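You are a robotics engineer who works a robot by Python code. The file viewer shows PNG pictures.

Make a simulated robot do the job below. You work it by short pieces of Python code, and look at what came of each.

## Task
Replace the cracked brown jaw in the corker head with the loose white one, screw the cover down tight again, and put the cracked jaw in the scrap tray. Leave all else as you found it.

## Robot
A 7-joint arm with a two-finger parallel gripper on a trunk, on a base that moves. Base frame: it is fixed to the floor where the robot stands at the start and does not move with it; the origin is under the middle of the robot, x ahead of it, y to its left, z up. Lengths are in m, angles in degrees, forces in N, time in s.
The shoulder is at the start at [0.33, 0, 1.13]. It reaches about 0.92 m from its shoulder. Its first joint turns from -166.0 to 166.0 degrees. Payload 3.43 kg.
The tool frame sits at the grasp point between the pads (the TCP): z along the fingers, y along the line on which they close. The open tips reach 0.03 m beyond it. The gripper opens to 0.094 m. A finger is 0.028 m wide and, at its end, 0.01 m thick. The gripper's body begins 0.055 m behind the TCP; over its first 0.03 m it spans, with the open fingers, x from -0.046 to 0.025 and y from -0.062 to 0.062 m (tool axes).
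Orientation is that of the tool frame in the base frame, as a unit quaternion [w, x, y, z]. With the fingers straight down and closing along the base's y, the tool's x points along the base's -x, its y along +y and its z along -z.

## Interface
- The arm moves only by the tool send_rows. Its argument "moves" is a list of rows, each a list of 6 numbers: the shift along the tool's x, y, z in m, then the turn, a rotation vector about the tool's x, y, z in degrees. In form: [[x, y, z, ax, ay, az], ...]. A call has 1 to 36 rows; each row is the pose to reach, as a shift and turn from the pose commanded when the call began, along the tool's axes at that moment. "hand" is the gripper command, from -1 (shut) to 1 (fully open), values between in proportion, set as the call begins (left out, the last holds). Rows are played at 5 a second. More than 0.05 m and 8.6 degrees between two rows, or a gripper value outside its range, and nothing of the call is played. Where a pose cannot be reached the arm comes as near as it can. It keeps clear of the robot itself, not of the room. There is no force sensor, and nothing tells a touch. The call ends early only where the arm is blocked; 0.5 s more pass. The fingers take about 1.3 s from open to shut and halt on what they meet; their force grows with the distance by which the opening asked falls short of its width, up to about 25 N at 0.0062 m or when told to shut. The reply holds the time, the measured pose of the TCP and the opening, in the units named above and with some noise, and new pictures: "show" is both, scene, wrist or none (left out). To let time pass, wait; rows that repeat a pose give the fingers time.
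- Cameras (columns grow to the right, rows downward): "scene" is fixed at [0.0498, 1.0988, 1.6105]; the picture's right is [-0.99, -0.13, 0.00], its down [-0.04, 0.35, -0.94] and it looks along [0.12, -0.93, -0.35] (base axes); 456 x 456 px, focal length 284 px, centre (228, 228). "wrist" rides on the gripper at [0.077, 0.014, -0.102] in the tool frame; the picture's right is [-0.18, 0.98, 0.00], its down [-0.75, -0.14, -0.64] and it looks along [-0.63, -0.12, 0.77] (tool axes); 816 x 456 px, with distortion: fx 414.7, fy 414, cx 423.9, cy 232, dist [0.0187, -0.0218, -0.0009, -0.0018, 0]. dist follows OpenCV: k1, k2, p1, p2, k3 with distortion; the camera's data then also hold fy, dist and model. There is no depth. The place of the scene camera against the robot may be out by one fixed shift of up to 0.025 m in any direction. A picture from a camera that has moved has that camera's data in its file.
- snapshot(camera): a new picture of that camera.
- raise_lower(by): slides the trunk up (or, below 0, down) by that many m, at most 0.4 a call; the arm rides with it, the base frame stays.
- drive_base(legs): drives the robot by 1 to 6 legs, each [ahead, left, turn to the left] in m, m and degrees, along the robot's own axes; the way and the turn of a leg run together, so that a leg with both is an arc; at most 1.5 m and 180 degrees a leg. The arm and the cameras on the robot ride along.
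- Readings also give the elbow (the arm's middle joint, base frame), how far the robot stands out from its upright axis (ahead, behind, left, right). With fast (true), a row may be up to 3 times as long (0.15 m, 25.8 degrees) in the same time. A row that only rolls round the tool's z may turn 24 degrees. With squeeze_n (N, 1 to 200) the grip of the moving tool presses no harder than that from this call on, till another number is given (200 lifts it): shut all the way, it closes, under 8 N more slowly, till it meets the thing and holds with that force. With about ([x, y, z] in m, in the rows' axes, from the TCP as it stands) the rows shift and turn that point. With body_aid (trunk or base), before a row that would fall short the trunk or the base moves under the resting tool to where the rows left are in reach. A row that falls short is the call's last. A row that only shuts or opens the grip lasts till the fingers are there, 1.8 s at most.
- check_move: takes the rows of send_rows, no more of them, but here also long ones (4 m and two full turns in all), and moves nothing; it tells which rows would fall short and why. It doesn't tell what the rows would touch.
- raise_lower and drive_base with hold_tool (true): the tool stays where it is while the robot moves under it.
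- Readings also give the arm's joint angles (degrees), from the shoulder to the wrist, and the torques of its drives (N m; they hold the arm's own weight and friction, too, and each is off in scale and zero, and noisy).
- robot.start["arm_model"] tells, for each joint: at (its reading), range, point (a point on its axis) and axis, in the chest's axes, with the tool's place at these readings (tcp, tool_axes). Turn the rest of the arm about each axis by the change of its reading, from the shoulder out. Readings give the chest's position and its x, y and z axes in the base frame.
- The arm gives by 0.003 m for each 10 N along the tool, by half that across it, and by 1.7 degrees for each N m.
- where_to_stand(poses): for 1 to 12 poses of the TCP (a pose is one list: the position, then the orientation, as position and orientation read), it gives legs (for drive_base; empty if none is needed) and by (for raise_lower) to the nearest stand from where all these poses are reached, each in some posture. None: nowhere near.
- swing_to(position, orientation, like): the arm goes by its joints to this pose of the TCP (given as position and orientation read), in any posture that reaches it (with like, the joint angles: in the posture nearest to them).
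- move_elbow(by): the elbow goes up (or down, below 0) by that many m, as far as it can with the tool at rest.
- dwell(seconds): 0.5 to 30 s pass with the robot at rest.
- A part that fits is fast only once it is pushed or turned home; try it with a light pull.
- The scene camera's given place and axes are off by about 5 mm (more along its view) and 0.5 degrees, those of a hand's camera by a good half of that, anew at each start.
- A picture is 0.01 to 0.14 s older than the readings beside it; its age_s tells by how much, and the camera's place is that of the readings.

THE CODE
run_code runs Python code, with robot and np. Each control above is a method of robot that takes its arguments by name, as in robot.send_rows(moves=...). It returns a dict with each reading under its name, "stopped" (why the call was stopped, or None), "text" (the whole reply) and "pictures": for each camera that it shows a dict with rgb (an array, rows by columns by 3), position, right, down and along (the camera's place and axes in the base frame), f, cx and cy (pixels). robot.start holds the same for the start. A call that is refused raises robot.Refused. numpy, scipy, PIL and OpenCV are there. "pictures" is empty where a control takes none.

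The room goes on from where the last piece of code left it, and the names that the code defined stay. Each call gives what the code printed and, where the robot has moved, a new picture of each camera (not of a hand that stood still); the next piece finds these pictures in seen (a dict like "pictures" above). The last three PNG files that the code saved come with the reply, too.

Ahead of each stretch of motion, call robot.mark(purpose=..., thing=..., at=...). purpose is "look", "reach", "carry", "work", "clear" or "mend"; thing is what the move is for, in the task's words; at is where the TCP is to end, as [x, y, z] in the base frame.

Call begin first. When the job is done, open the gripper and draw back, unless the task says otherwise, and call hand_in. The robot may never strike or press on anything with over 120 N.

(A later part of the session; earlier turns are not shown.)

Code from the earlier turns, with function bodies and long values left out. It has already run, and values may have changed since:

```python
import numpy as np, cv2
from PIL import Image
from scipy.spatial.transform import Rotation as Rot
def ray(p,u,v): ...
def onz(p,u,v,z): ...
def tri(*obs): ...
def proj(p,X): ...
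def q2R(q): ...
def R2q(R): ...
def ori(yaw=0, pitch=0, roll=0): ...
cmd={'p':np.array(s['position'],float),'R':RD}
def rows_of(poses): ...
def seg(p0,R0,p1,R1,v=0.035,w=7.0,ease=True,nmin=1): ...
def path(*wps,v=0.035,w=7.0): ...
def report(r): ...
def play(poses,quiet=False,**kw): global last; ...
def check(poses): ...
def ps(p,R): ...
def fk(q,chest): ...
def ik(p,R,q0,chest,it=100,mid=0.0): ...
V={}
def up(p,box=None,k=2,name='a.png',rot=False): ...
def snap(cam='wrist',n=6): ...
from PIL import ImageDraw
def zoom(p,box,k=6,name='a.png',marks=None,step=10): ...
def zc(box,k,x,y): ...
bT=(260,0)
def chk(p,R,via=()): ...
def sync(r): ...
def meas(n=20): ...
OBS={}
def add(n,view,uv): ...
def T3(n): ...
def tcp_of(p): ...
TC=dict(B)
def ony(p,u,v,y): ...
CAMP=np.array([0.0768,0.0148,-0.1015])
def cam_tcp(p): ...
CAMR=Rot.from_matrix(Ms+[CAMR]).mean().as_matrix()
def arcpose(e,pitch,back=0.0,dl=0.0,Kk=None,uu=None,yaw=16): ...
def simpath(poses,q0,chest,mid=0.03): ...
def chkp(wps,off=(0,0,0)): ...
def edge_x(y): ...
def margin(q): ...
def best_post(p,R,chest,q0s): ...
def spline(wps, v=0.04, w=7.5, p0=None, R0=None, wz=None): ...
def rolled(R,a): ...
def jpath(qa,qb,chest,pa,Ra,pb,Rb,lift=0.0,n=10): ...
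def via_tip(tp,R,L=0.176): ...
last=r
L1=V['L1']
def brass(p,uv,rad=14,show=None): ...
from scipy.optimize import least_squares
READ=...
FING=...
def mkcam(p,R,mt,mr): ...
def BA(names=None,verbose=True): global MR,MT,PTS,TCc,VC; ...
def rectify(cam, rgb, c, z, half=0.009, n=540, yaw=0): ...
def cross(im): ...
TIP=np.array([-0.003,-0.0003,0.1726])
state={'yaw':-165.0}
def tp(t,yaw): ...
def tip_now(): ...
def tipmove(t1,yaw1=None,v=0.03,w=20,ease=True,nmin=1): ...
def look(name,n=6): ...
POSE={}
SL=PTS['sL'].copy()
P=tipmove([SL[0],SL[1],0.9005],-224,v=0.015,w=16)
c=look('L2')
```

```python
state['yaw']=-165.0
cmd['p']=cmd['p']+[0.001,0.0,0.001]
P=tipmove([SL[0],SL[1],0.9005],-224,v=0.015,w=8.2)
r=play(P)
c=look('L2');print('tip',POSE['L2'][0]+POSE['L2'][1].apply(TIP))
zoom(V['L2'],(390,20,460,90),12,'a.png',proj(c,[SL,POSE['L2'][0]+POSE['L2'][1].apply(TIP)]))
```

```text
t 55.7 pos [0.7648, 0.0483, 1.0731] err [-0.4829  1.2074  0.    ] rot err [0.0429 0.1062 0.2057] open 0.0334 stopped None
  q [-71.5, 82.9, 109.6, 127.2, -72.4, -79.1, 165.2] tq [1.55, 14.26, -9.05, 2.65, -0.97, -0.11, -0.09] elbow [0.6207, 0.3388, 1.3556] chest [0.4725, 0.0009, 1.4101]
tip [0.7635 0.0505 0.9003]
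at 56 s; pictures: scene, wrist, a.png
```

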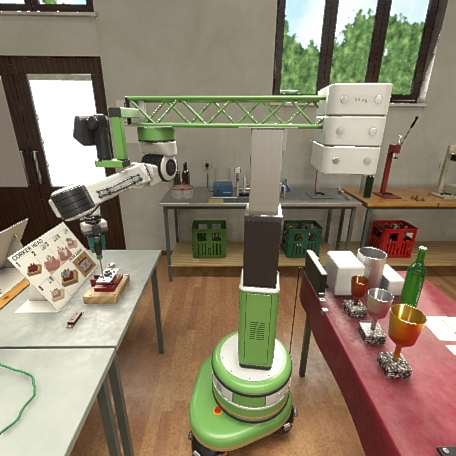

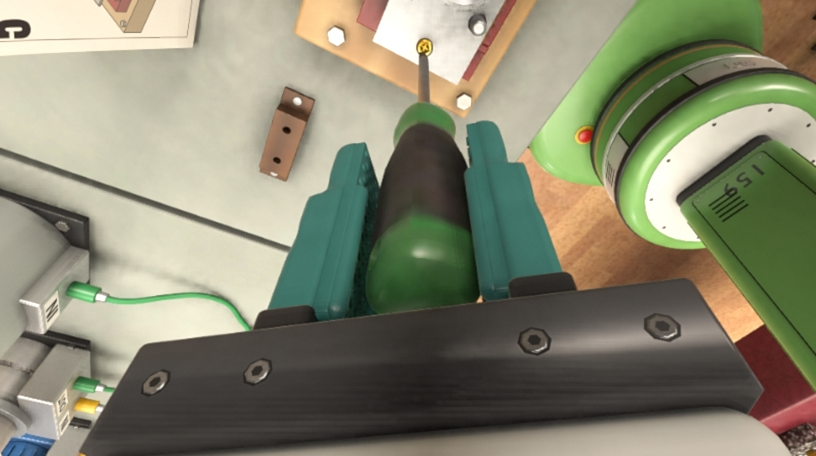

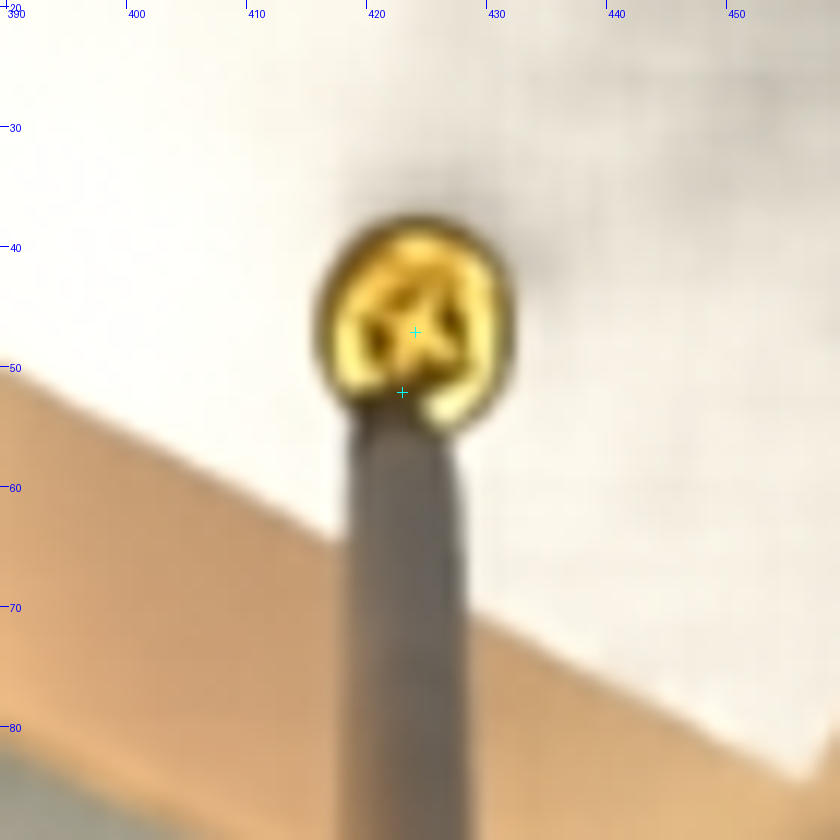

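```python
def force(r,r0):
    q=np.array(r['joint angles']);ch=np.array(r['chest position']);p,R,pts,axs=fk(q,ch)
    dt=np.array(r['joint torques'])-np.array(r0['joint torques']);Jz=np.cross(axs,p-pts)[:,2]
    wt=1/np.array([0.6,0.7,0.5,0.4,0.15,0.12,0.05])**2
    return -float((Jz*wt)@dt/((Jz*wt)@Jz)),dt.round(2)
free=last
BIAS=np.array([-0.0002,-0.0010,0])
r=play(tipmove(np.array([SL[0],SL[1],0.8895])+BIAS,None,v=0.004))
print('Fz up',force(r,free))
c=look('L3');print('tip',POSE['L3'][0]+POSE['L3'][1].apply(TIP))
zoom(V['L3'],(390,20,460,90),12,'a.png',proj(c,[SL,POSE['L3'][0]+POSE['L3'][1].apply(TIP)]))
```

```text
t 57.0 pos [0.7631, 0.0464, 1.0654] err [-1.9829  0.3074  3.3   ] rot err [ 0.2125 -0.0859 -0.0497] open 0.0334 stopped None
  q [-70.9, 82.2, 110.5, 127.1, -70.8, -79.0, 164.6] tq [0.91, 12.75, -6.59, 1.78, -0.79, 0.34, 0.06] elbow [0.6257, 0.3361, 1.3507] chest [0.4723, 0.001, 1.4103]
Fz up (7.405401730744688, array([-0.64, -1.51,  2.46, -0.87,  0.18,  0.45,  0.15]))
tip [0.7623 0.0497 0.8922]
at 57 s; pictures: scene, wrist, a.png
```

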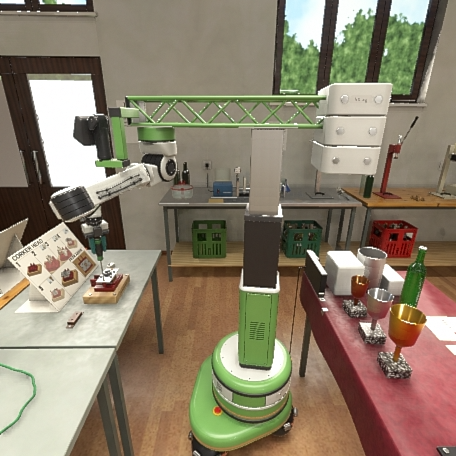

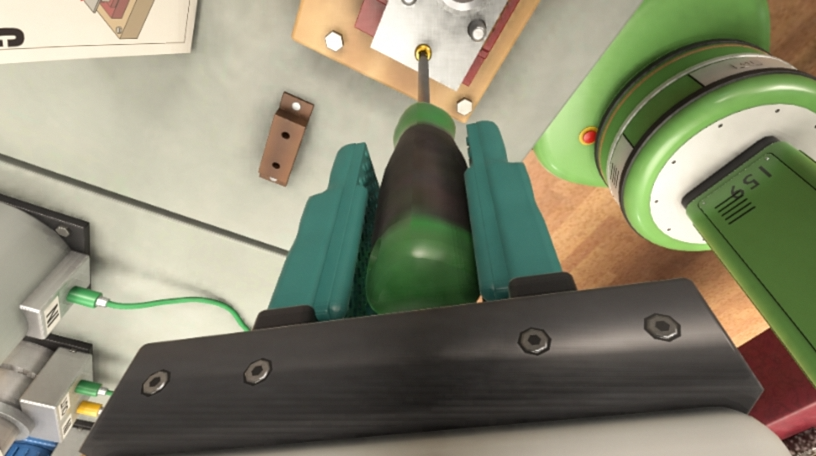

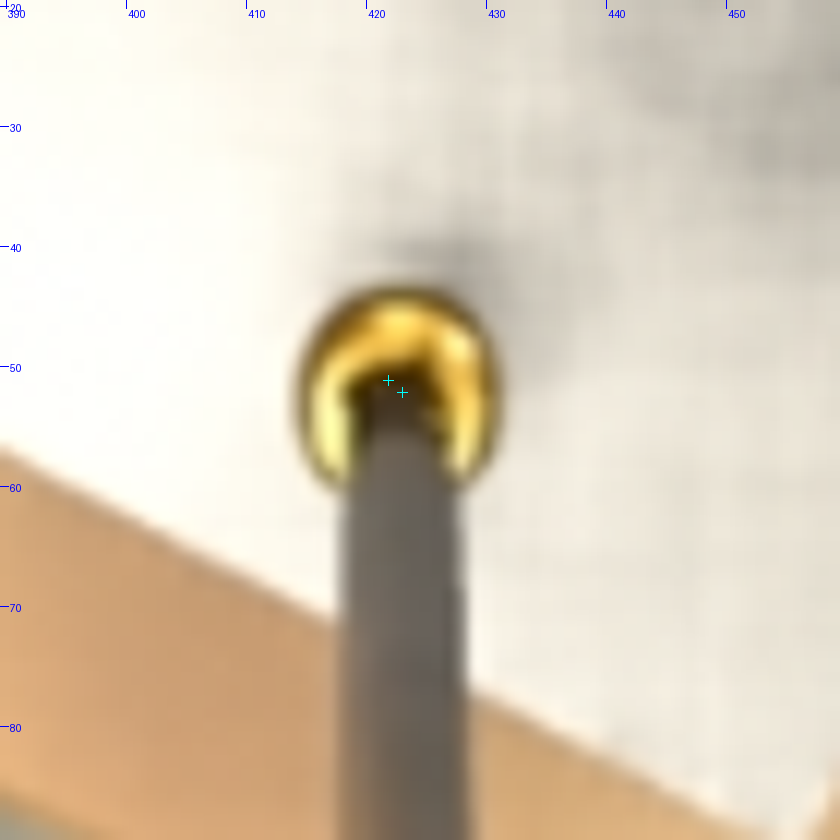

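```python
robot.mark(purpose='work',thing='left cover screw (unscrew)',at=[float(a) for a in cmd['p']])
r=play(tipmove(tip_now(),-224+40,w=8,ease=False))
print('Fz up',force(r,free))
c=look('L4');print('tip',POSE['L4'][0]+POSE['L4'][1].apply(TIP))
zoom(V['L4'],(390,20,460,90),12,'a.png',proj(c,[SL,POSE['L4'][0]+POSE['L4'][1].apply(TIP)]))
```

```text
t 58.4 pos [0.7646, 0.0462, 1.0656] err [-1.5051 -1.6838  3.5   ] rot err [ 0.4502 -0.2451 -0.1276] open 0.0334 stopped None
  q [-73.5, 76.5, 107.1, 127.1, -68.5, -85.3, 127.6] tq [1.56, 11.89, -7.0, 2.3, -0.69, 0.32, -0.04] elbow [0.6063, 0.3348, 1.313] chest [0.4723, 0.0009, 1.4102]
Fz up (6.734897341633122, array([ 0.01, -2.37,  2.05, -0.35,  0.28,  0.43,  0.05]))
tip [0.7638 0.0487 0.8931]
at 58 s; pictures: scene, wrist, a.png
```

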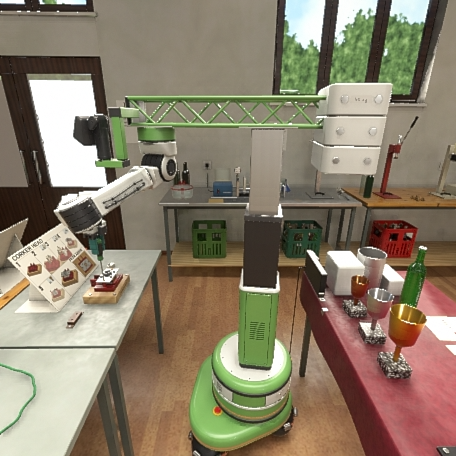

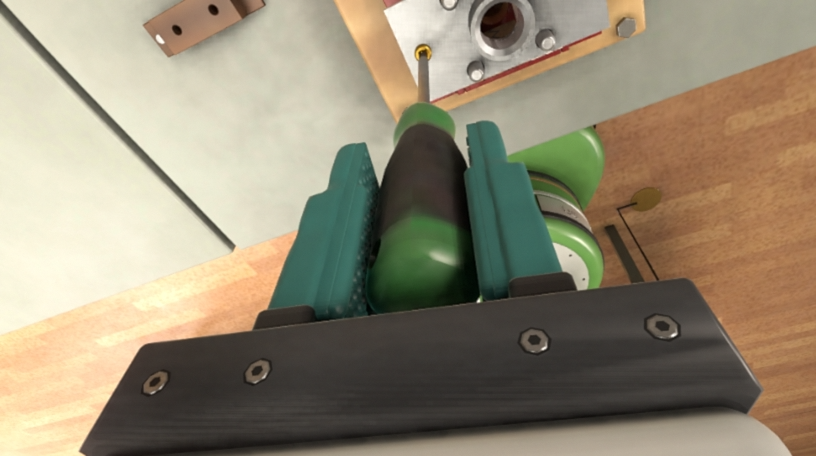

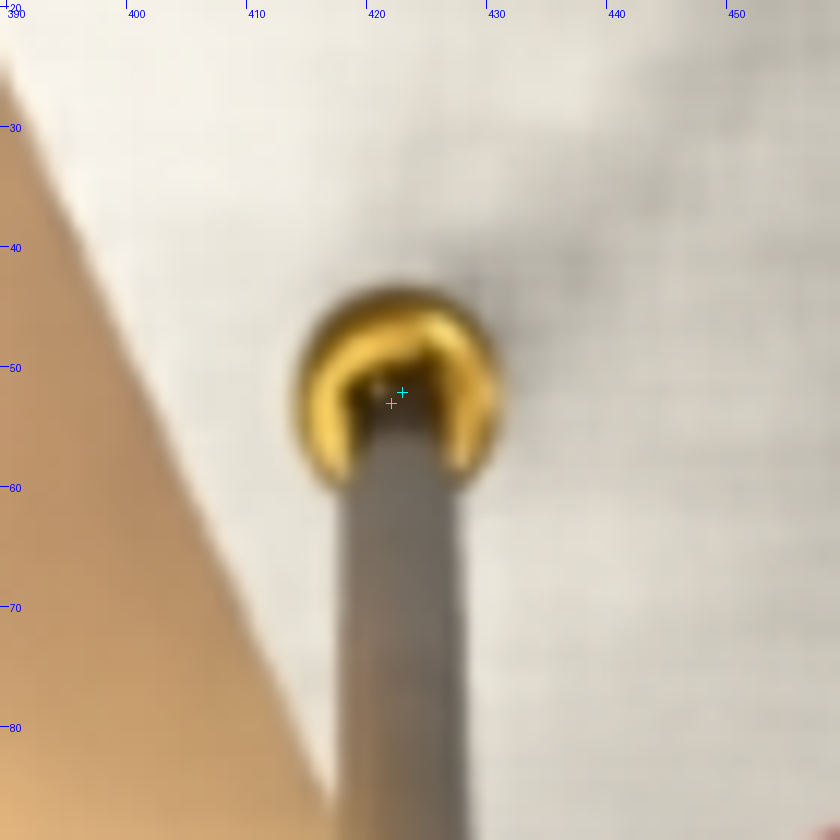

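```python
def turn(a,dz=0.0,step=20):
    # roll about the driver's axis by a (+ = counter-clockwise from above), tip rising by dz
    global last
    t0=tip_now();y0=state['yaw'];n=int(np.ceil(abs(a)/step))+1
    sp=np.ones(n);sp[0]=sp[-1]=0.5;ts=np.cumsum(sp)/sp.sum()
    rows=[[0,0,float(-dz*t),0,0,float(-a*t)] for t in ts]
    r=robot.send_rows(moves=rows,about=[float(x) for x in TIP])
    state['yaw']=y0+a;cmd['p'],cmd['R']=tp(t0+[0,0,dz],y0+a);last=r;report(r)
    if 'out of reach' in r['text'] or r['stopped']: print(r['text'])
    return r
def see(name,ref,box=(390,20,460,90),k=12,out='a.png'):
    c=look(name);t=POSE[name][0]+POSE[name][1].apply(TIP);print(name,'tip',t,'cmd tip',tip_now(),'Fz',force(last,free))
    zoom(V[name],box,k,out,proj(c,[ref,t]));return t
try: r=turn(140,0.0005)
except robot.Refused as e:
    print('refused',e);r=play(tipmove(tip_now()+[0,0,0.0005],state['yaw']+140,w=8.4,ease=False))
see('L5',SL)
```

```text
t 60.5 pos [0.7611, 0.0507, 1.0663] err [-0.0837  0.0079  3.7   ] rot err [ 0.4677 -0.0654 -0.1559] open 0.0334 stopped None
  q [-79.4, 63.3, 100.0, 128.4, -62.7, -99.4, -4.8] tq [1.54, 10.46, -5.37, 3.19, -0.68, 0.28, -0.11] elbow [0.5696, 0.3176, 1.2359] chest [0.4731, 0.0009, 1.4084]
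L5 tip [0.7627 0.0502 0.8935] cmd tip [0.7631 0.0484 0.89  ] Fz (8.391637004457907, array([-0.01, -3.8 ,  3.68,  0.54,  0.29,  0.39, -0.02]))
at 60 s; pictures: scene, wrist, a.png
```

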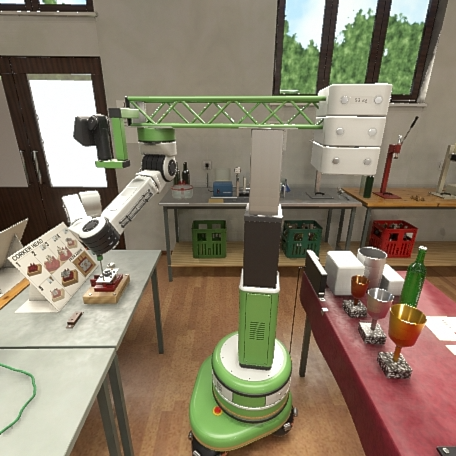

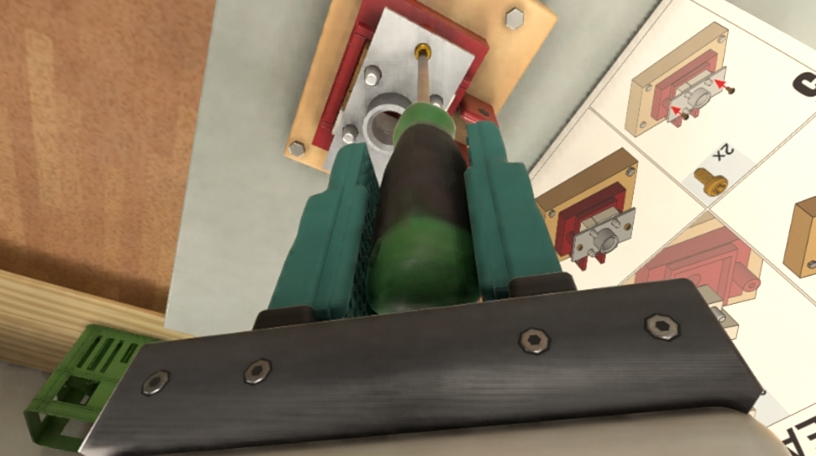

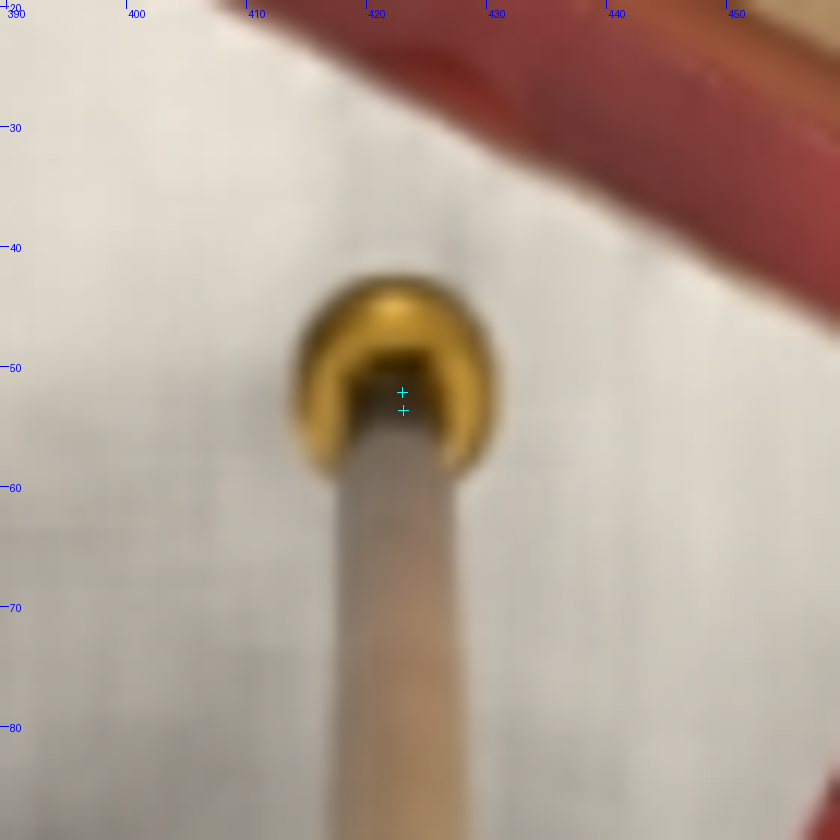

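```python
print(last['text'].split('\n')[7])
r=turn(165,0.001)
see('L6',SL)
```

```text
joints allow a turn about the tool's z of: [120.0, -180.0]
t 63.0 pos [0.7646, 0.0446, 1.0676] err [ 0.1787 -1.0663  4.    ] rot err [0.5811 0.3293 0.0786] open 0.0334 stopped None
  q [-79.7, 56.2, 96.3, 128.0, -58.8, -106.4, -166.6] tq [1.48, 9.13, -5.63, 3.77, -0.56, 0.71, 0.02] elbow [0.5656, 0.2938, 1.1997] chest [0.4729, 0.0006, 1.4109]
L6 tip [0.7622 0.0495 0.8942] cmd tip [0.7631 0.0484 0.891 ] Fz (7.808281200685036, array([-0.07, -5.13,  3.42,  1.12,  0.41,  0.82,  0.11]))
at 63 s; pictures: scene, wrist, a.png
```

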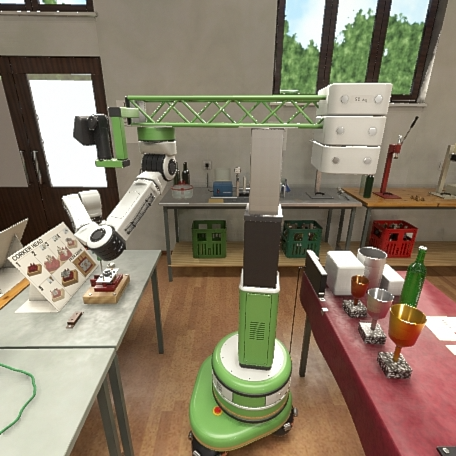

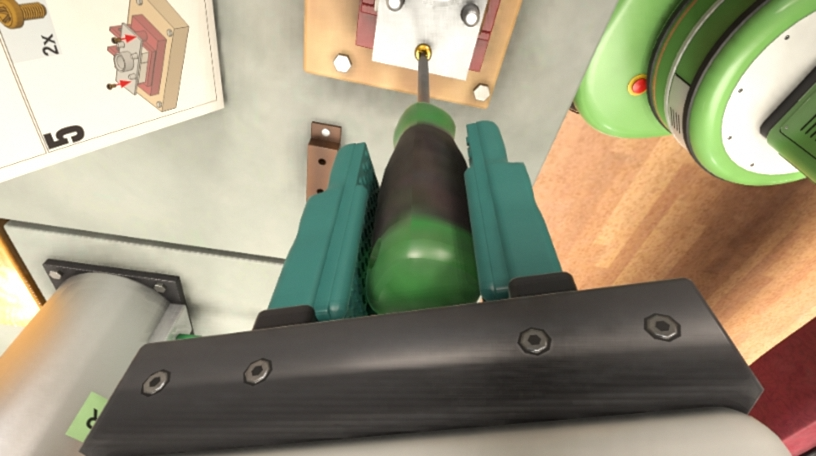

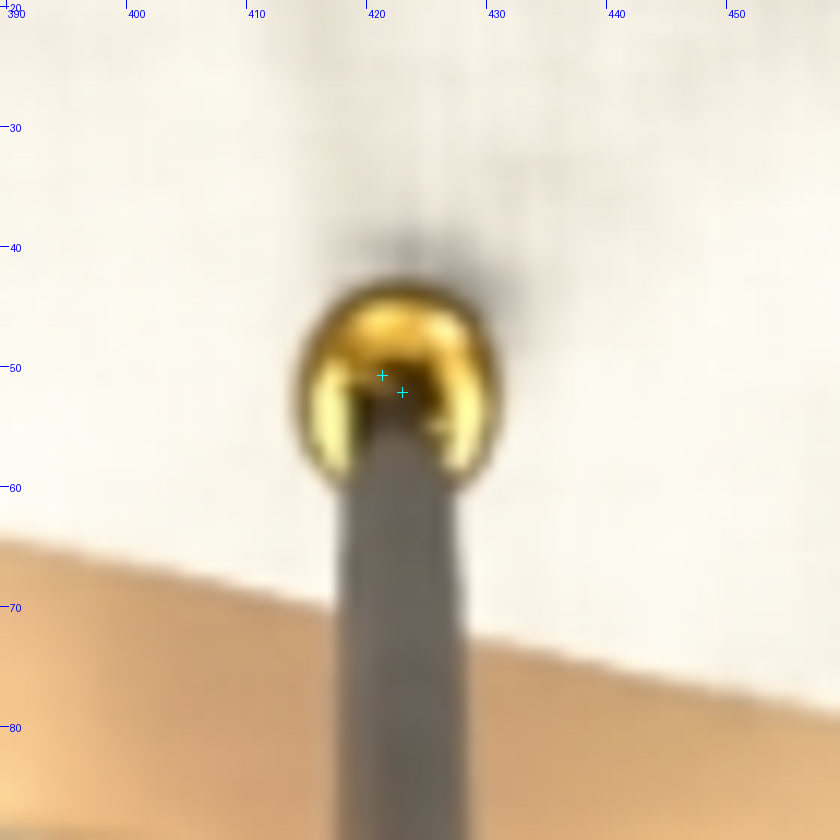

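```python
r=play(tipmove([SL[0]-0.0002,SL[1]-0.0005,0.9015],None,v=0.006))
t=see('L7',SL,out='a.png')
print(brass(V['L7'],(423,48)))
```

```text
t 63.7 pos [0.763, 0.0458, 1.0733] err [-1.4213 -0.3663 -0.8   ] rot err [-0.0433  0.1562 -0.0776] open 0.0334 stopped None
  q [-80.3, 56.4, 95.2, 128.8, -60.1, -106.7, -166.4] tq [1.27, 11.7, -7.74, 3.92, -0.94, -0.1, -0.06] elbow [0.5636, 0.2952, 1.2042] chest [0.473, 0.0005, 1.4108]
L7 tip [0.7626 0.0489 0.9009] cmd tip [0.7631 0.0489 0.9015] Fz (1.051731737830118, array([-0.28, -2.56,  1.31,  1.27,  0.03,  0.01,  0.03]))
(array([421.8451,  48.0726]), (14.722989400227865, 16.46672821044922))
at 64 s; pictures: scene, wrist, a.png
```

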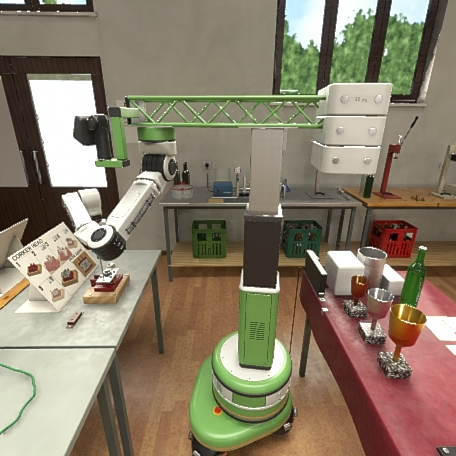

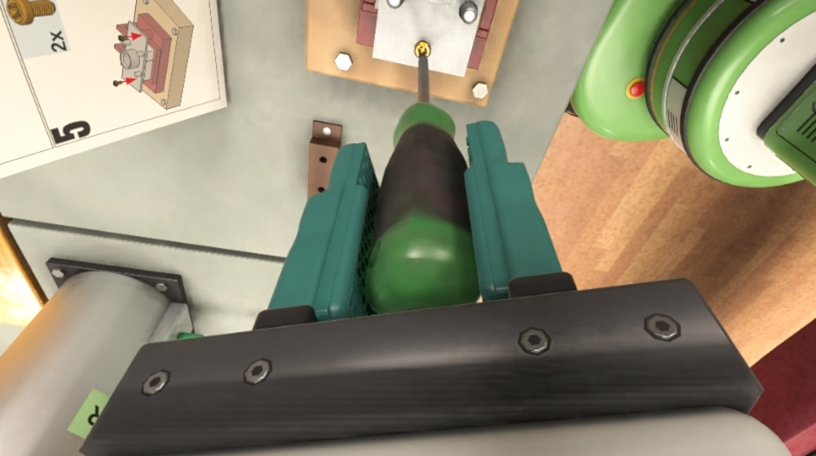

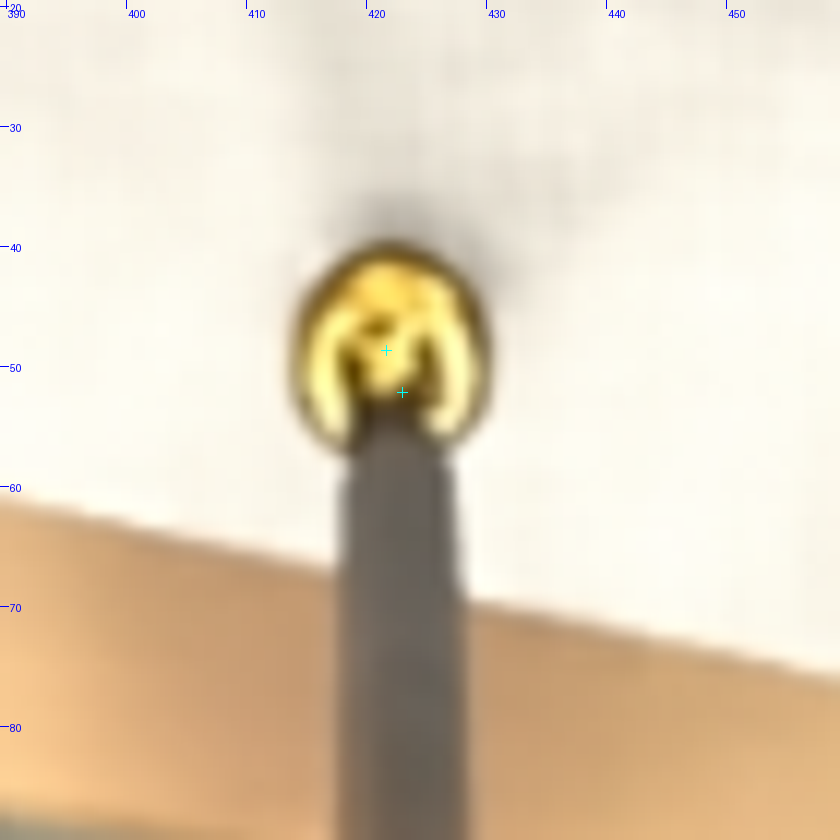

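```python
def head(p,uv=(422.5,50),rad=16,thr=0.2):
    # outline of the brass head, part of which the shaft may hide: centre and width in px
    u0,v0=int(round(uv[0])),int(round(uv[1]));x0,y0=u0-rad,max(0,v0-rad);k=8
    im=cv2.resize(p['rgb'][y0:v0+rad+1,x0:u0+rad+1].astype(np.float32),None,fx=k,fy=k,interpolation=cv2.INTER_CUBIC)
    m=((im[...,0]-im[...,2])/(im[...,0]+im[...,2]+10)>thr)&((im[...,1]-im[...,2])/(im[...,0]+10)>0.2)
    n,lab,st,cen=cv2.connectedComponentsWithStats(m.astype(np.uint8))
    c=np.array([(uv[0]-x0+.5)*k,(uv[1]-y0+.5)*k]);cand=[i for i in range(1,n) if st[i,4]>25*k*k]
    if not cand: return None
    i=min(cand,key=lambda i:np.linalg.norm(cen[i]-c));l,t,w,h=st[i,:4]/k
    return np.array([x0+l+w/2-.5,y0+t-.5+0.56*w]).round(2),round(w,2)
for v in ('L2','L3','L4','L5','L6','L7'): print(v,head(V[v]))
turns=345/360
r=turn(-270,0,step=22)
r=play(tipmove([SL[0]-0.0002,SL[1]-0.0005,0.8942-0.0025],None,v=0.005))
see('L8',SL);print(head(V['L8']))
```

```text
L2 (array([424.06,  46.66]), np.float64(16.12))
L3 (array([422.81,  52.81]), np.float64(16.62))
L4 (array([422.69,  53.34]), np.float64(17.12))
L5 (array([422.44,  52.22]), np.float64(17.12))
L6 (array([422.75,  52.24]), np.float64(16.5))
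L7 (array([422.  ,  48.84]), np.float64(16.0))
t 67.0 pos [0.7646, 0.0483, 1.0737] err [-1.2593 -1.8803 -0.4   ] rot err [-0.0798 -0.141  -0.0376] open 0.0334 stopped None
  q [-71.6, 83.4, 109.6, 127.7, -72.4, -78.6, 90.2] tq [1.74, 14.32, -8.52, 2.99, -0.81, -0.15, -0.04] elbow [0.6231, 0.3394, 1.3569] chest [0.4719, 0.0003, 1.4084]
t 67.7 pos [0.7648, 0.049, 1.0669] err [-1.0593 -1.1803  2.6   ] rot err [-0.0798 -0.141   0.0727] open 0.0334 stopped None
  q [-71.5, 82.9, 110.2, 127.1, -71.7, -78.4, 90.2] tq [1.91, 11.68, -5.06, 1.01, -0.11, 0.1, 0.0] elbow [0.6225, 0.3357, 1.3482] chest [0.4716, 0.0003, 1.4088]
L8 tip [0.7633 0.0478 0.8949] cmd tip [0.7631 0.0489 0.8917] Fz (15.086141774273436, array([ 0.36, -2.58,  3.99, -1.64,  0.86,  0.21,  0.09]))
(array([419.81,  50.  ]), np.float64(17.62))
at 68 s; pictures: scene, wrist, a.png
```

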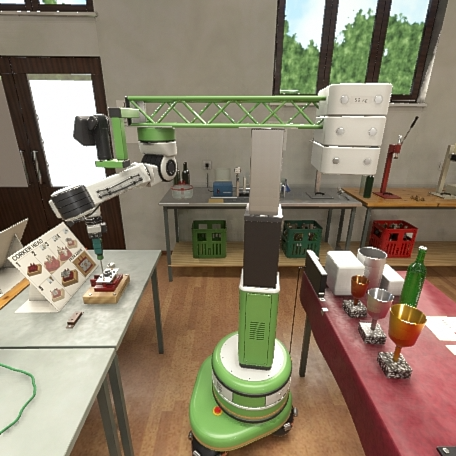

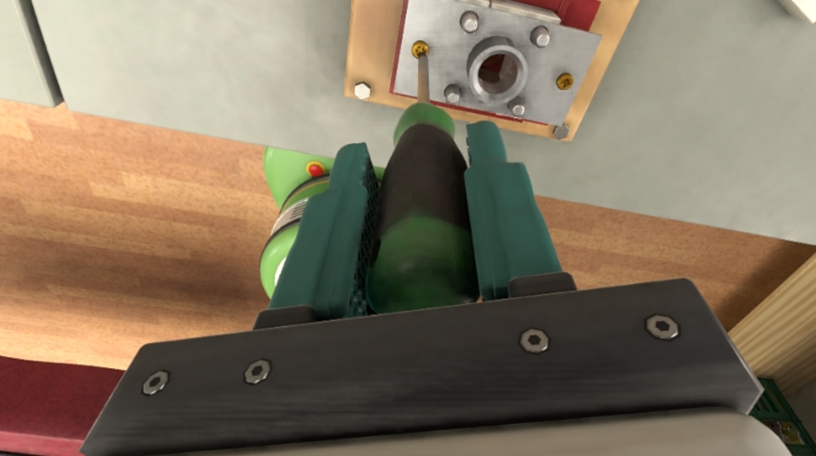

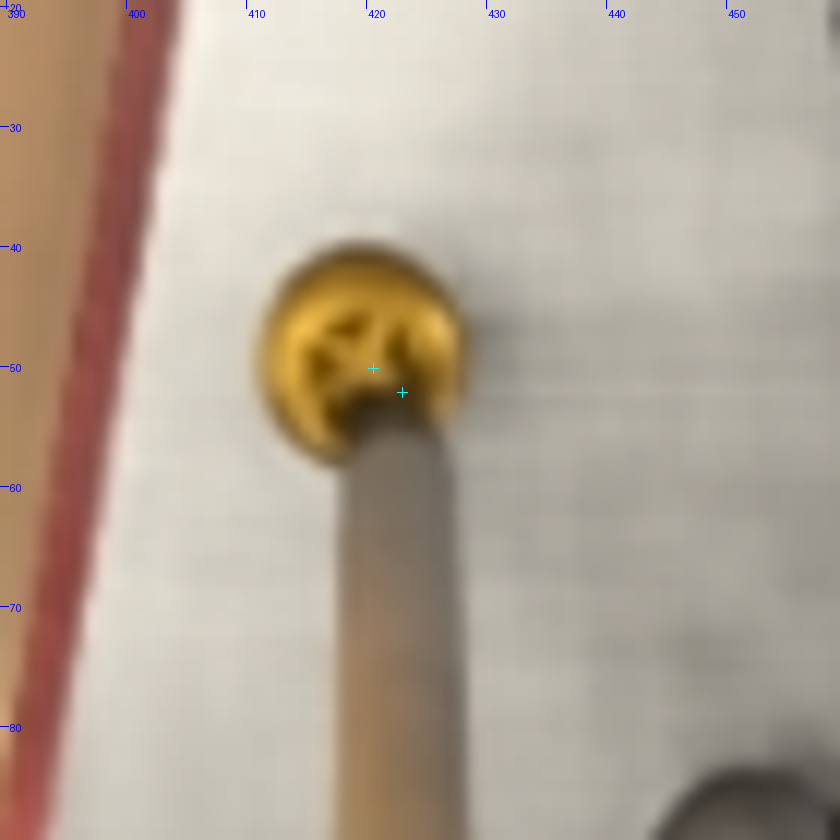

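```python
ZREF=0.1725;REF=onz(TCc,422.65,52.5,ZREF);print(REF)
def offset(name,zseat,uv=(422.5,50)):
    # base-frame shift that centres the bit on the screw; zseat = tip height when seated
    hd=head(V[name],uv);p,R=POSE[name];h=(p+R.apply(TIP))[2]-zseat
    X=onz(TCc,*hd[0],ZREF+h);dv=R.apply([X[0]-REF[0],X[1]-REF[1],0]);dv[2]=0
    print(name,'head px',hd,'h mm',round(h*1000,1),'shift mm',(dv*1000).round(2));return dv
zs=0.8942
dv=offset('L8',zs)
t=tip_now()
r=play(tipmove([t[0],t[1],zs+0.003],None,v=0.006)+tipmove(t,None)[:0],quiet=True)
r=play(tipmove([t[0]+dv[0],t[1]+dv[1],zs+0.003],None,v=0.006))
look('L9',3);dv=offset('L9',zs)
zoom(V['L9'],(390,20,460,90),12,'a.png')
```

```text
[-0.0031 -0.0005  0.1725]
L8 head px (array([419.81,  50.  ]), np.float64(17.62)) h mm 0.7 shift mm [0.58 2.12 0.  ]
t 69.2 pos [0.7643, 0.0504, 1.0687] err [-2.1384 -1.9024 -1.1   ] rot err [-0.0798 -0.141   0.0727] open 0.0334 stopped None
  q [-72.0, 83.1, 110.2, 127.3, -71.8, -78.3, 90.5] tq [1.69, 14.55, -9.04, 2.69, -0.98, -0.12, -0.02] elbow [0.6182, 0.3422, 1.3481] chest [0.472, 0.0002, 1.4083]
L9 head px (array([423.44,  49.86]), np.float64(17.38)) h mm 2.5 shift mm [ 0.98 -0.17  0.  ]
at 69 s; pictures: scene, wrist, a.png
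```

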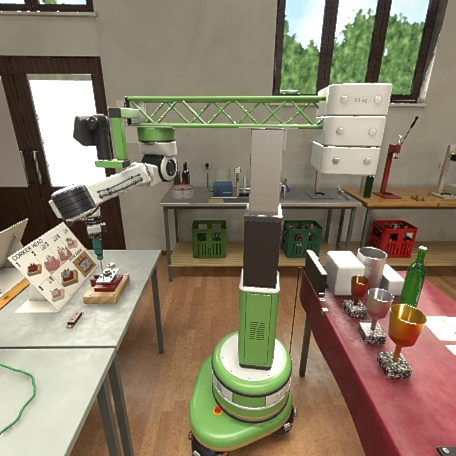

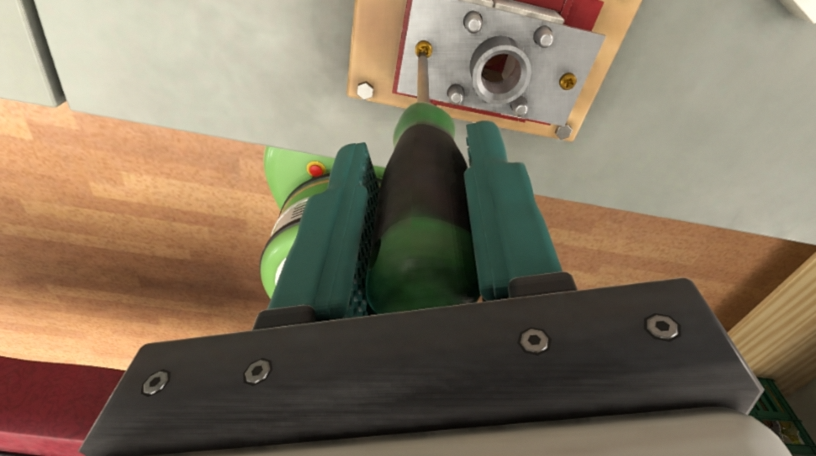

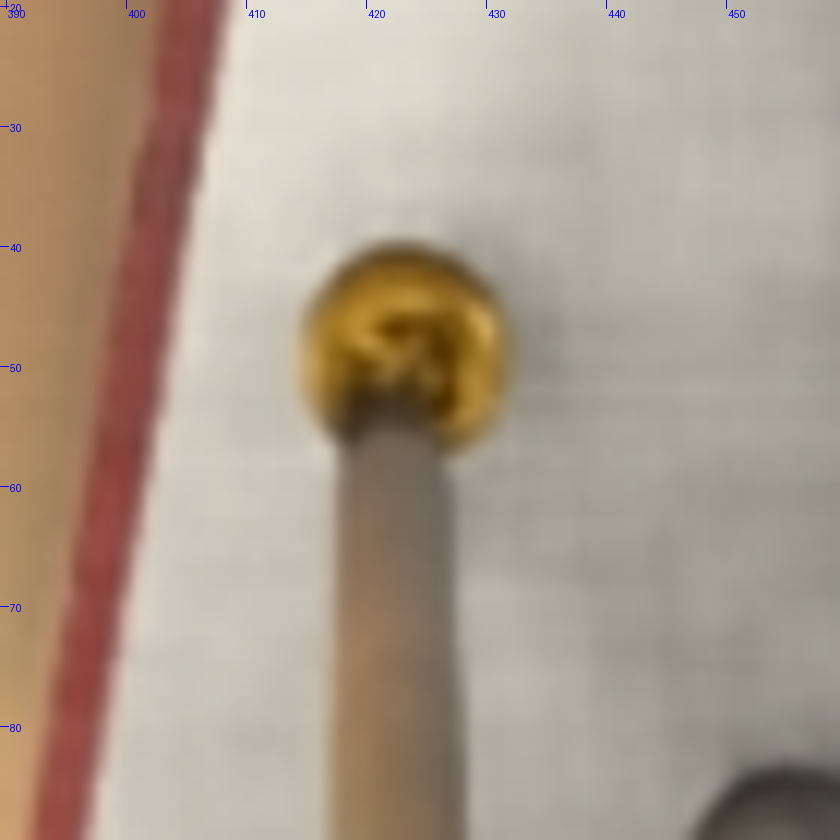

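```python
t=tip_now();free2=last
r=play(tipmove([t[0]+dv[0],t[1]+dv[1],zs-0.002],None,v=0.004))
print(force(last,free2))
see('L10',SL);offset('L10',zs)
```

```text
t 69.9 pos [0.7658, 0.0498, 1.0656] err [-1.6162 -2.3338  0.8   ] rot err [-0.0306  0.1104  0.2139] open 0.0334 stopped None
  q [-71.6, 82.8, 110.5, 126.6, -71.8, -78.2, 90.8] tq [1.36, 14.79, -8.88, 2.04, -0.52, 0.13, -0.07] elbow [0.6239, 0.3386, 1.3518] chest [0.4719, 0.0003, 1.4084]
(3.2692259099501655, array([-0.33,  0.24,  0.16, -0.65,  0.46,  0.25, -0.05]))
L10 tip [0.7632 0.0487 0.8933] cmd tip [0.7647 0.0508 0.8922] Fz (3.0428391003400708, array([-0.19,  0.53,  0.17, -0.61,  0.45,  0.24,  0.02]))
L10 head px (array([422.56,  53.5 ]), np.float64(17.62)) h mm -0.9 shift mm [-0.34 -0.07  0.  ]
at 70 s; pictures: scene, wrist, a.png
```

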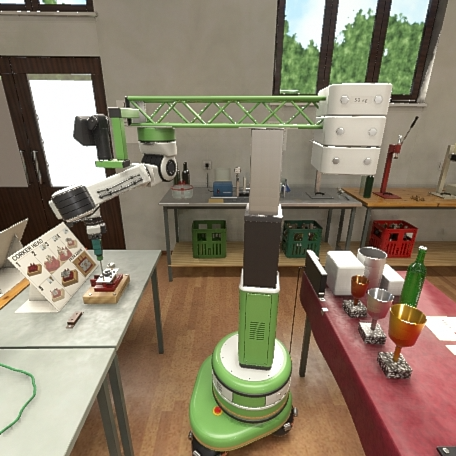

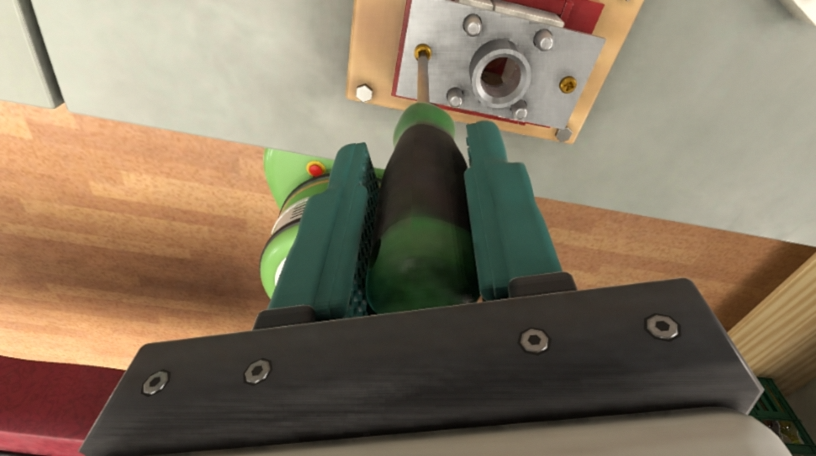

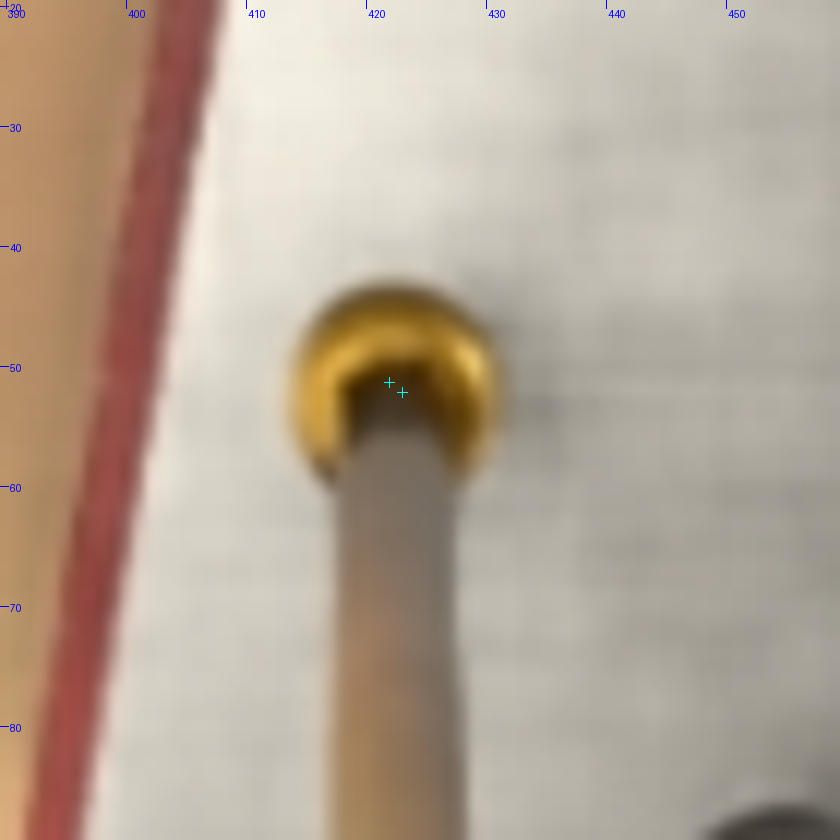

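```python
def turn(a,dz=0.0,step=20,dxy=(0,0),pre=0.0,quiet=False):
    # roll about the driver's axis by a (+ = counter-clockwise from above), tip rising by dz; pre = press added at the start
    global last
    t0=tip_now();y0=state['yaw'];R0=cmd['R'];n=int(np.ceil(abs(a)/step))+1
    sp=np.ones(n);sp[0]=sp[-1]=0.5;ts=np.cumsum(sp)/sp.sum()
    sh=lambda t:np.array([dxy[0]*t,dxy[1]*t,dz*t-pre])
    rows=[[float(x) for x in R0.inv().apply(sh(t))]+[0,0,float(-a*t)] for t in ts]
    r=robot.send_rows(moves=rows,about=[float(x) for x in TIP])
    state['yaw']=y0+a;cmd['p'],cmd['R']=tp(t0+sh(1),y0+a);last=r
    if not quiet: report(r)
    if 'out of reach' in r['text'] or r['stopped']: print(r['text'])
    return r
r=turn(270,0.0012,dxy=(-0.001,-0.0015),pre=0.001)
see('L11',SL);offset('L11',zs)
```

```text
t 73.4 pos [0.7635, 0.047, 1.0657] err [-1.4781  0.3801  0.7   ] rot err [-0.1562 -0.0433 -0.0776] open 0.0334 stopped None
  q [-81.1, 55.4, 95.7, 128.4, -59.0, -106.6, -165.2] tq [1.38, 10.32, -6.27, 3.7, -0.49, 0.09, -0.01] elbow [0.5588, 0.2934, 1.1967] chest [0.472, 0.0003, 1.4084]
L11 tip [0.763  0.0487 0.8939] cmd tip [0.7637 0.0493 0.8924] Fz (6.397195012919128, array([-0.17, -3.94,  2.78,  1.05,  0.48,  0.2 ,  0.08]))
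L11 head px (array([422.31,  52.56]), np.float64(16.62)) h mm -0.3 shift mm [0.22 0.01 0.  ]
at 73 s; pictures: scene, wrist, a.png
```

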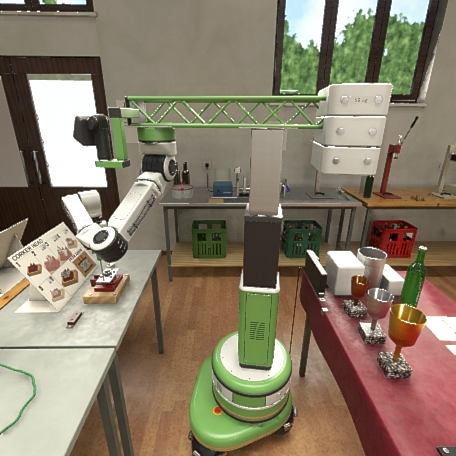

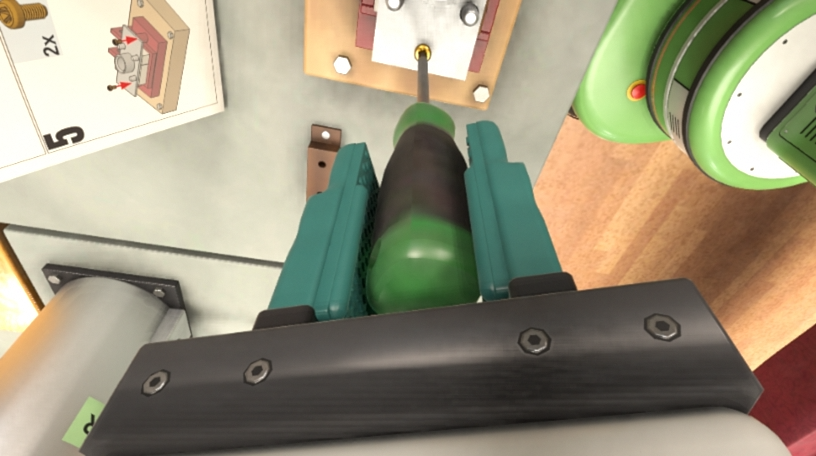

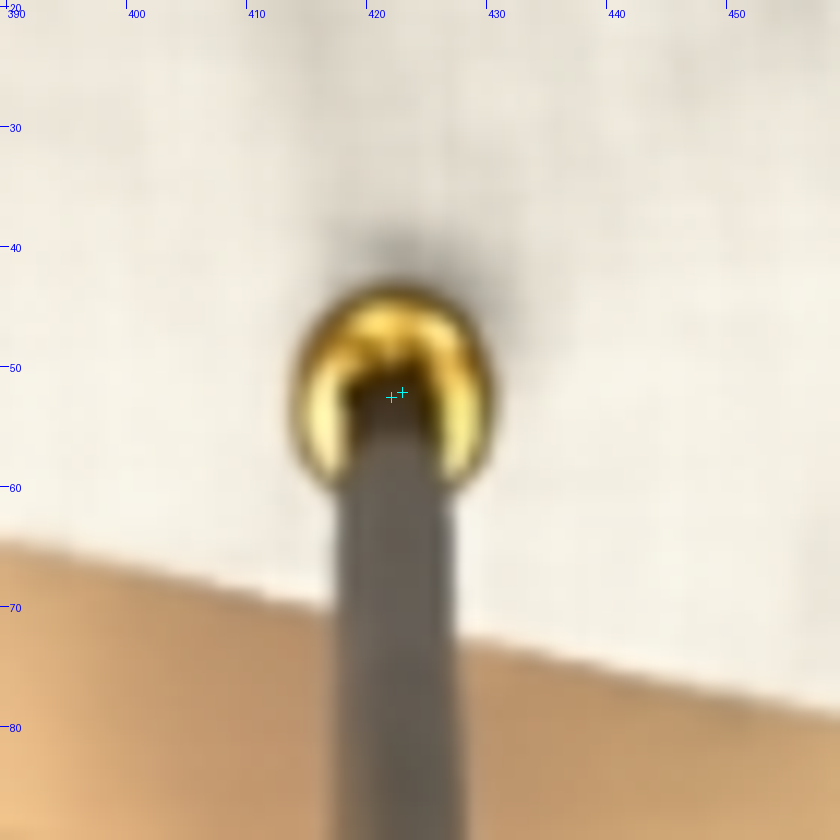

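```python
def gray(p): return cv2.cvtColor(p['rgb'],cv2.COLOR_RGB2GRAY)
def track(a,b,pts,win=17):
    p0=np.array(pts,np.float32).reshape(-1,1,2)
    p1,st,err=cv2.calcOpticalFlowPyrLK(gray(V[a]),gray(V[b]),p0,None,winSize=(win,win),maxLevel=2,criteria=(3,60,1e-4))
    return p1.reshape(-1,2)
def relpose(a,b,pts,zs_,camA=None):
    camA=camA or VC[a];X=np.array([onz(camA,u,v,z) for (u,v),z in zip(pts,zs_)]);q=track(a,b,pts)
    p,R=POSE[a]
    f=lambda x:(proj(mkcam(p+x[:3],Rot.from_rotvec(x[3:])*R,MT,MR),X)-q).ravel()
    sol=least_squares(f,np.zeros(6),x_scale=1e-3,loss='soft_l1',f_scale=0.15)
    p2,R2=p+sol.x[:3],Rot.from_rotvec(sol.x[3:])*R
    print(a,b,'rms',np.sqrt(np.mean(sol.fun**2)).round(3),'tip moved mm',((p2+R2.apply(TIP)-p-R.apply(TIP))*1000).round(2))
    return q
pts=[(343,62),(482,92),(304,72),(489,106),(373,66),(466,79),(470,15),(396,5),(326,133),(322,161),(312,121),(340,125),(223,107),(65,140),(46,262),(160,289),(55,274),(122,60),(180,279),(360,45),(489,70)]
zz=[.844,.844,.841,.841,.8905,.8905,.898,.898,.805,.8185,.804,.804,.804,.87,.81,.812,.812,.85,.81,.862,.862]
for b in ('L7','L11'):
    q=relpose('L6',b,pts,zz);print('head',track('L6',b,[(422.5,48)],15)-[422.5,48],'corners',q[4:6]-np.array(pts[4:6]),'handle',track('L6',b,[(424,106),(420,215)],31)-[(424,106),(420,215)])
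ims=[]
for v in ('L3','L6','L11'):
    zoom(V[v],(400,30,445,75),12,'t.png');ims.append(np.array(Image.open('t.png')))
Image.fromarray(np.hstack(ims)).save('a.png')
```

```text
L6 L7 rms 0.283 tip moved mm [-0.29 -0.51  8.09]
head [[-0.6361 -2.3546]] corners [[ 0.5433 -3.3865]
 [-1.599  -3.0028]] handle [[ 0.1674 -0.4504]
 [ 0.1058 -0.1867]]
L6 L11 rms 0.407 tip moved mm [-0.26 -0.21  0.49]
head [[-0.451   0.0086]] corners [[ 0.2503  0.1199]
 [-0.9892  0.0679]] handle [[-0.3091 -0.0402]
 [ 0.0221  1.4675]]
at 73 s; pictures: t.png, a.png
```

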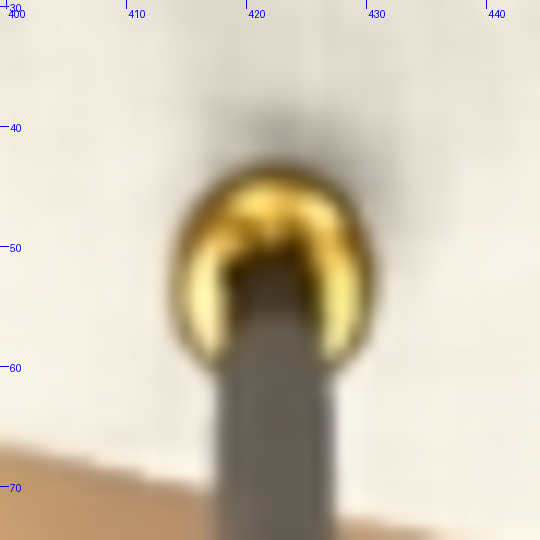

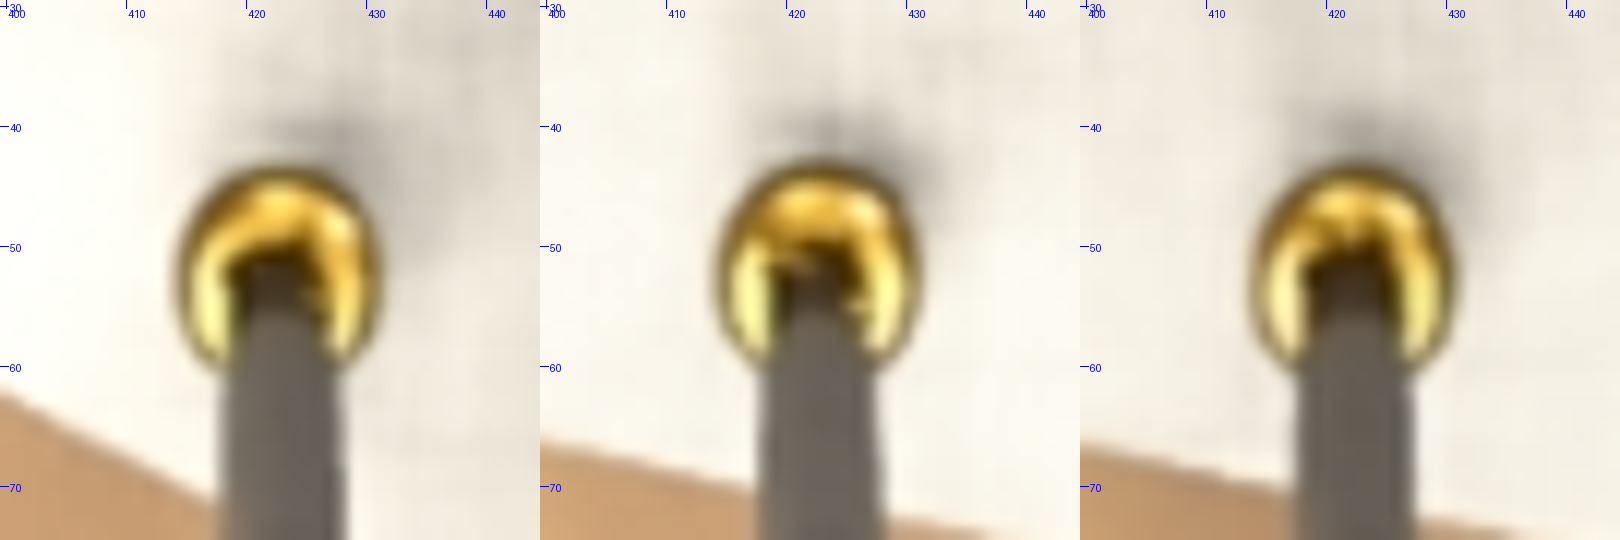

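```python
LOG=[]
def tipm(name): return POSE[name][0]+POSE[name][1].apply(TIP)
def strip(names,out='a.png',box=(400,30,445,75),k=9):
    ims=[]
    for v in names:
        im=V[v]['rgb'][box[1]:box[3],box[0]:box[2]];I=Image.fromarray(im).resize((im.shape[1]*k,im.shape[0]*k),Image.BICUBIC);ImageDraw.Draw(I).text((3,3),v,fill=(0,0,255));ims.append(np.array(I))
    rows=[ims[i:i+4] for i in range(0,len(ims),4)]
    rows=[np.hstack(r_+[np.zeros_like(ims[0])]*(min(4,len(ims))-len(r_))) for r_ in rows]
    Image.fromarray(np.vstack(rows)).save(out)
cnt=[20]
def nm(pre):
    cnt[0]+=1;return pre+str(cnt[0])
def lift(zs,h=0.006):
    t=tip_now();play(tipmove([t[0],t[1],zs+h],None,v=0.006),quiet=True)
    n=nm('u');look(n,4);hd=head(V[n]);print(n,'tip',tipm(n),'head',hd);return n,hd
def seat(zs,press=0.002,tol=0.0012):
    n=nm('a');look(n,4);dv=offset(n,zs);t=tip_now();f0=last;ns=[n]
    if np.linalg.norm(dv)>0.001:
        P=tipmove([t[0]+dv[0],t[1]+dv[1],min(t[2],zs+0.003)],None,v=0.006);P+=[tp([t[0]+dv[0],t[1]+dv[1],zs-press],state['yaw'])]
    else: P=tipmove([t[0]+dv[0],t[1]+dv[1],zs-press],None,v=0.005)
    play(P,quiet=True)
    n=nm('s');look(n,4);dv=offset(n,tipm(n)[2]);print(n,'tip',tipm(n),'F',round(force(last,f0)[0],1));ns.append(n)
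    return ns,np.linalg.norm(dv)<tol
zs=0.8937
n,hd=lift(zs);names=[n]
if hd[0][1]<51:
    turn(-340,0,step=22,quiet=True)
    ns,ok=seat(zs);names+=ns
    if ok:
        turn(340,0.0008,quiet=True);n=nm('e');look(n,4);names.append(n);print(n,tipm(n),head(V[n]),last['joint angles'])
strip(names)
```

```text
u21 tip [0.7631 0.0473 0.9002] head (array([422.56,  52.52]), np.float64(15.88))
at 74 s; pictures: scene, wrist, a.png
```

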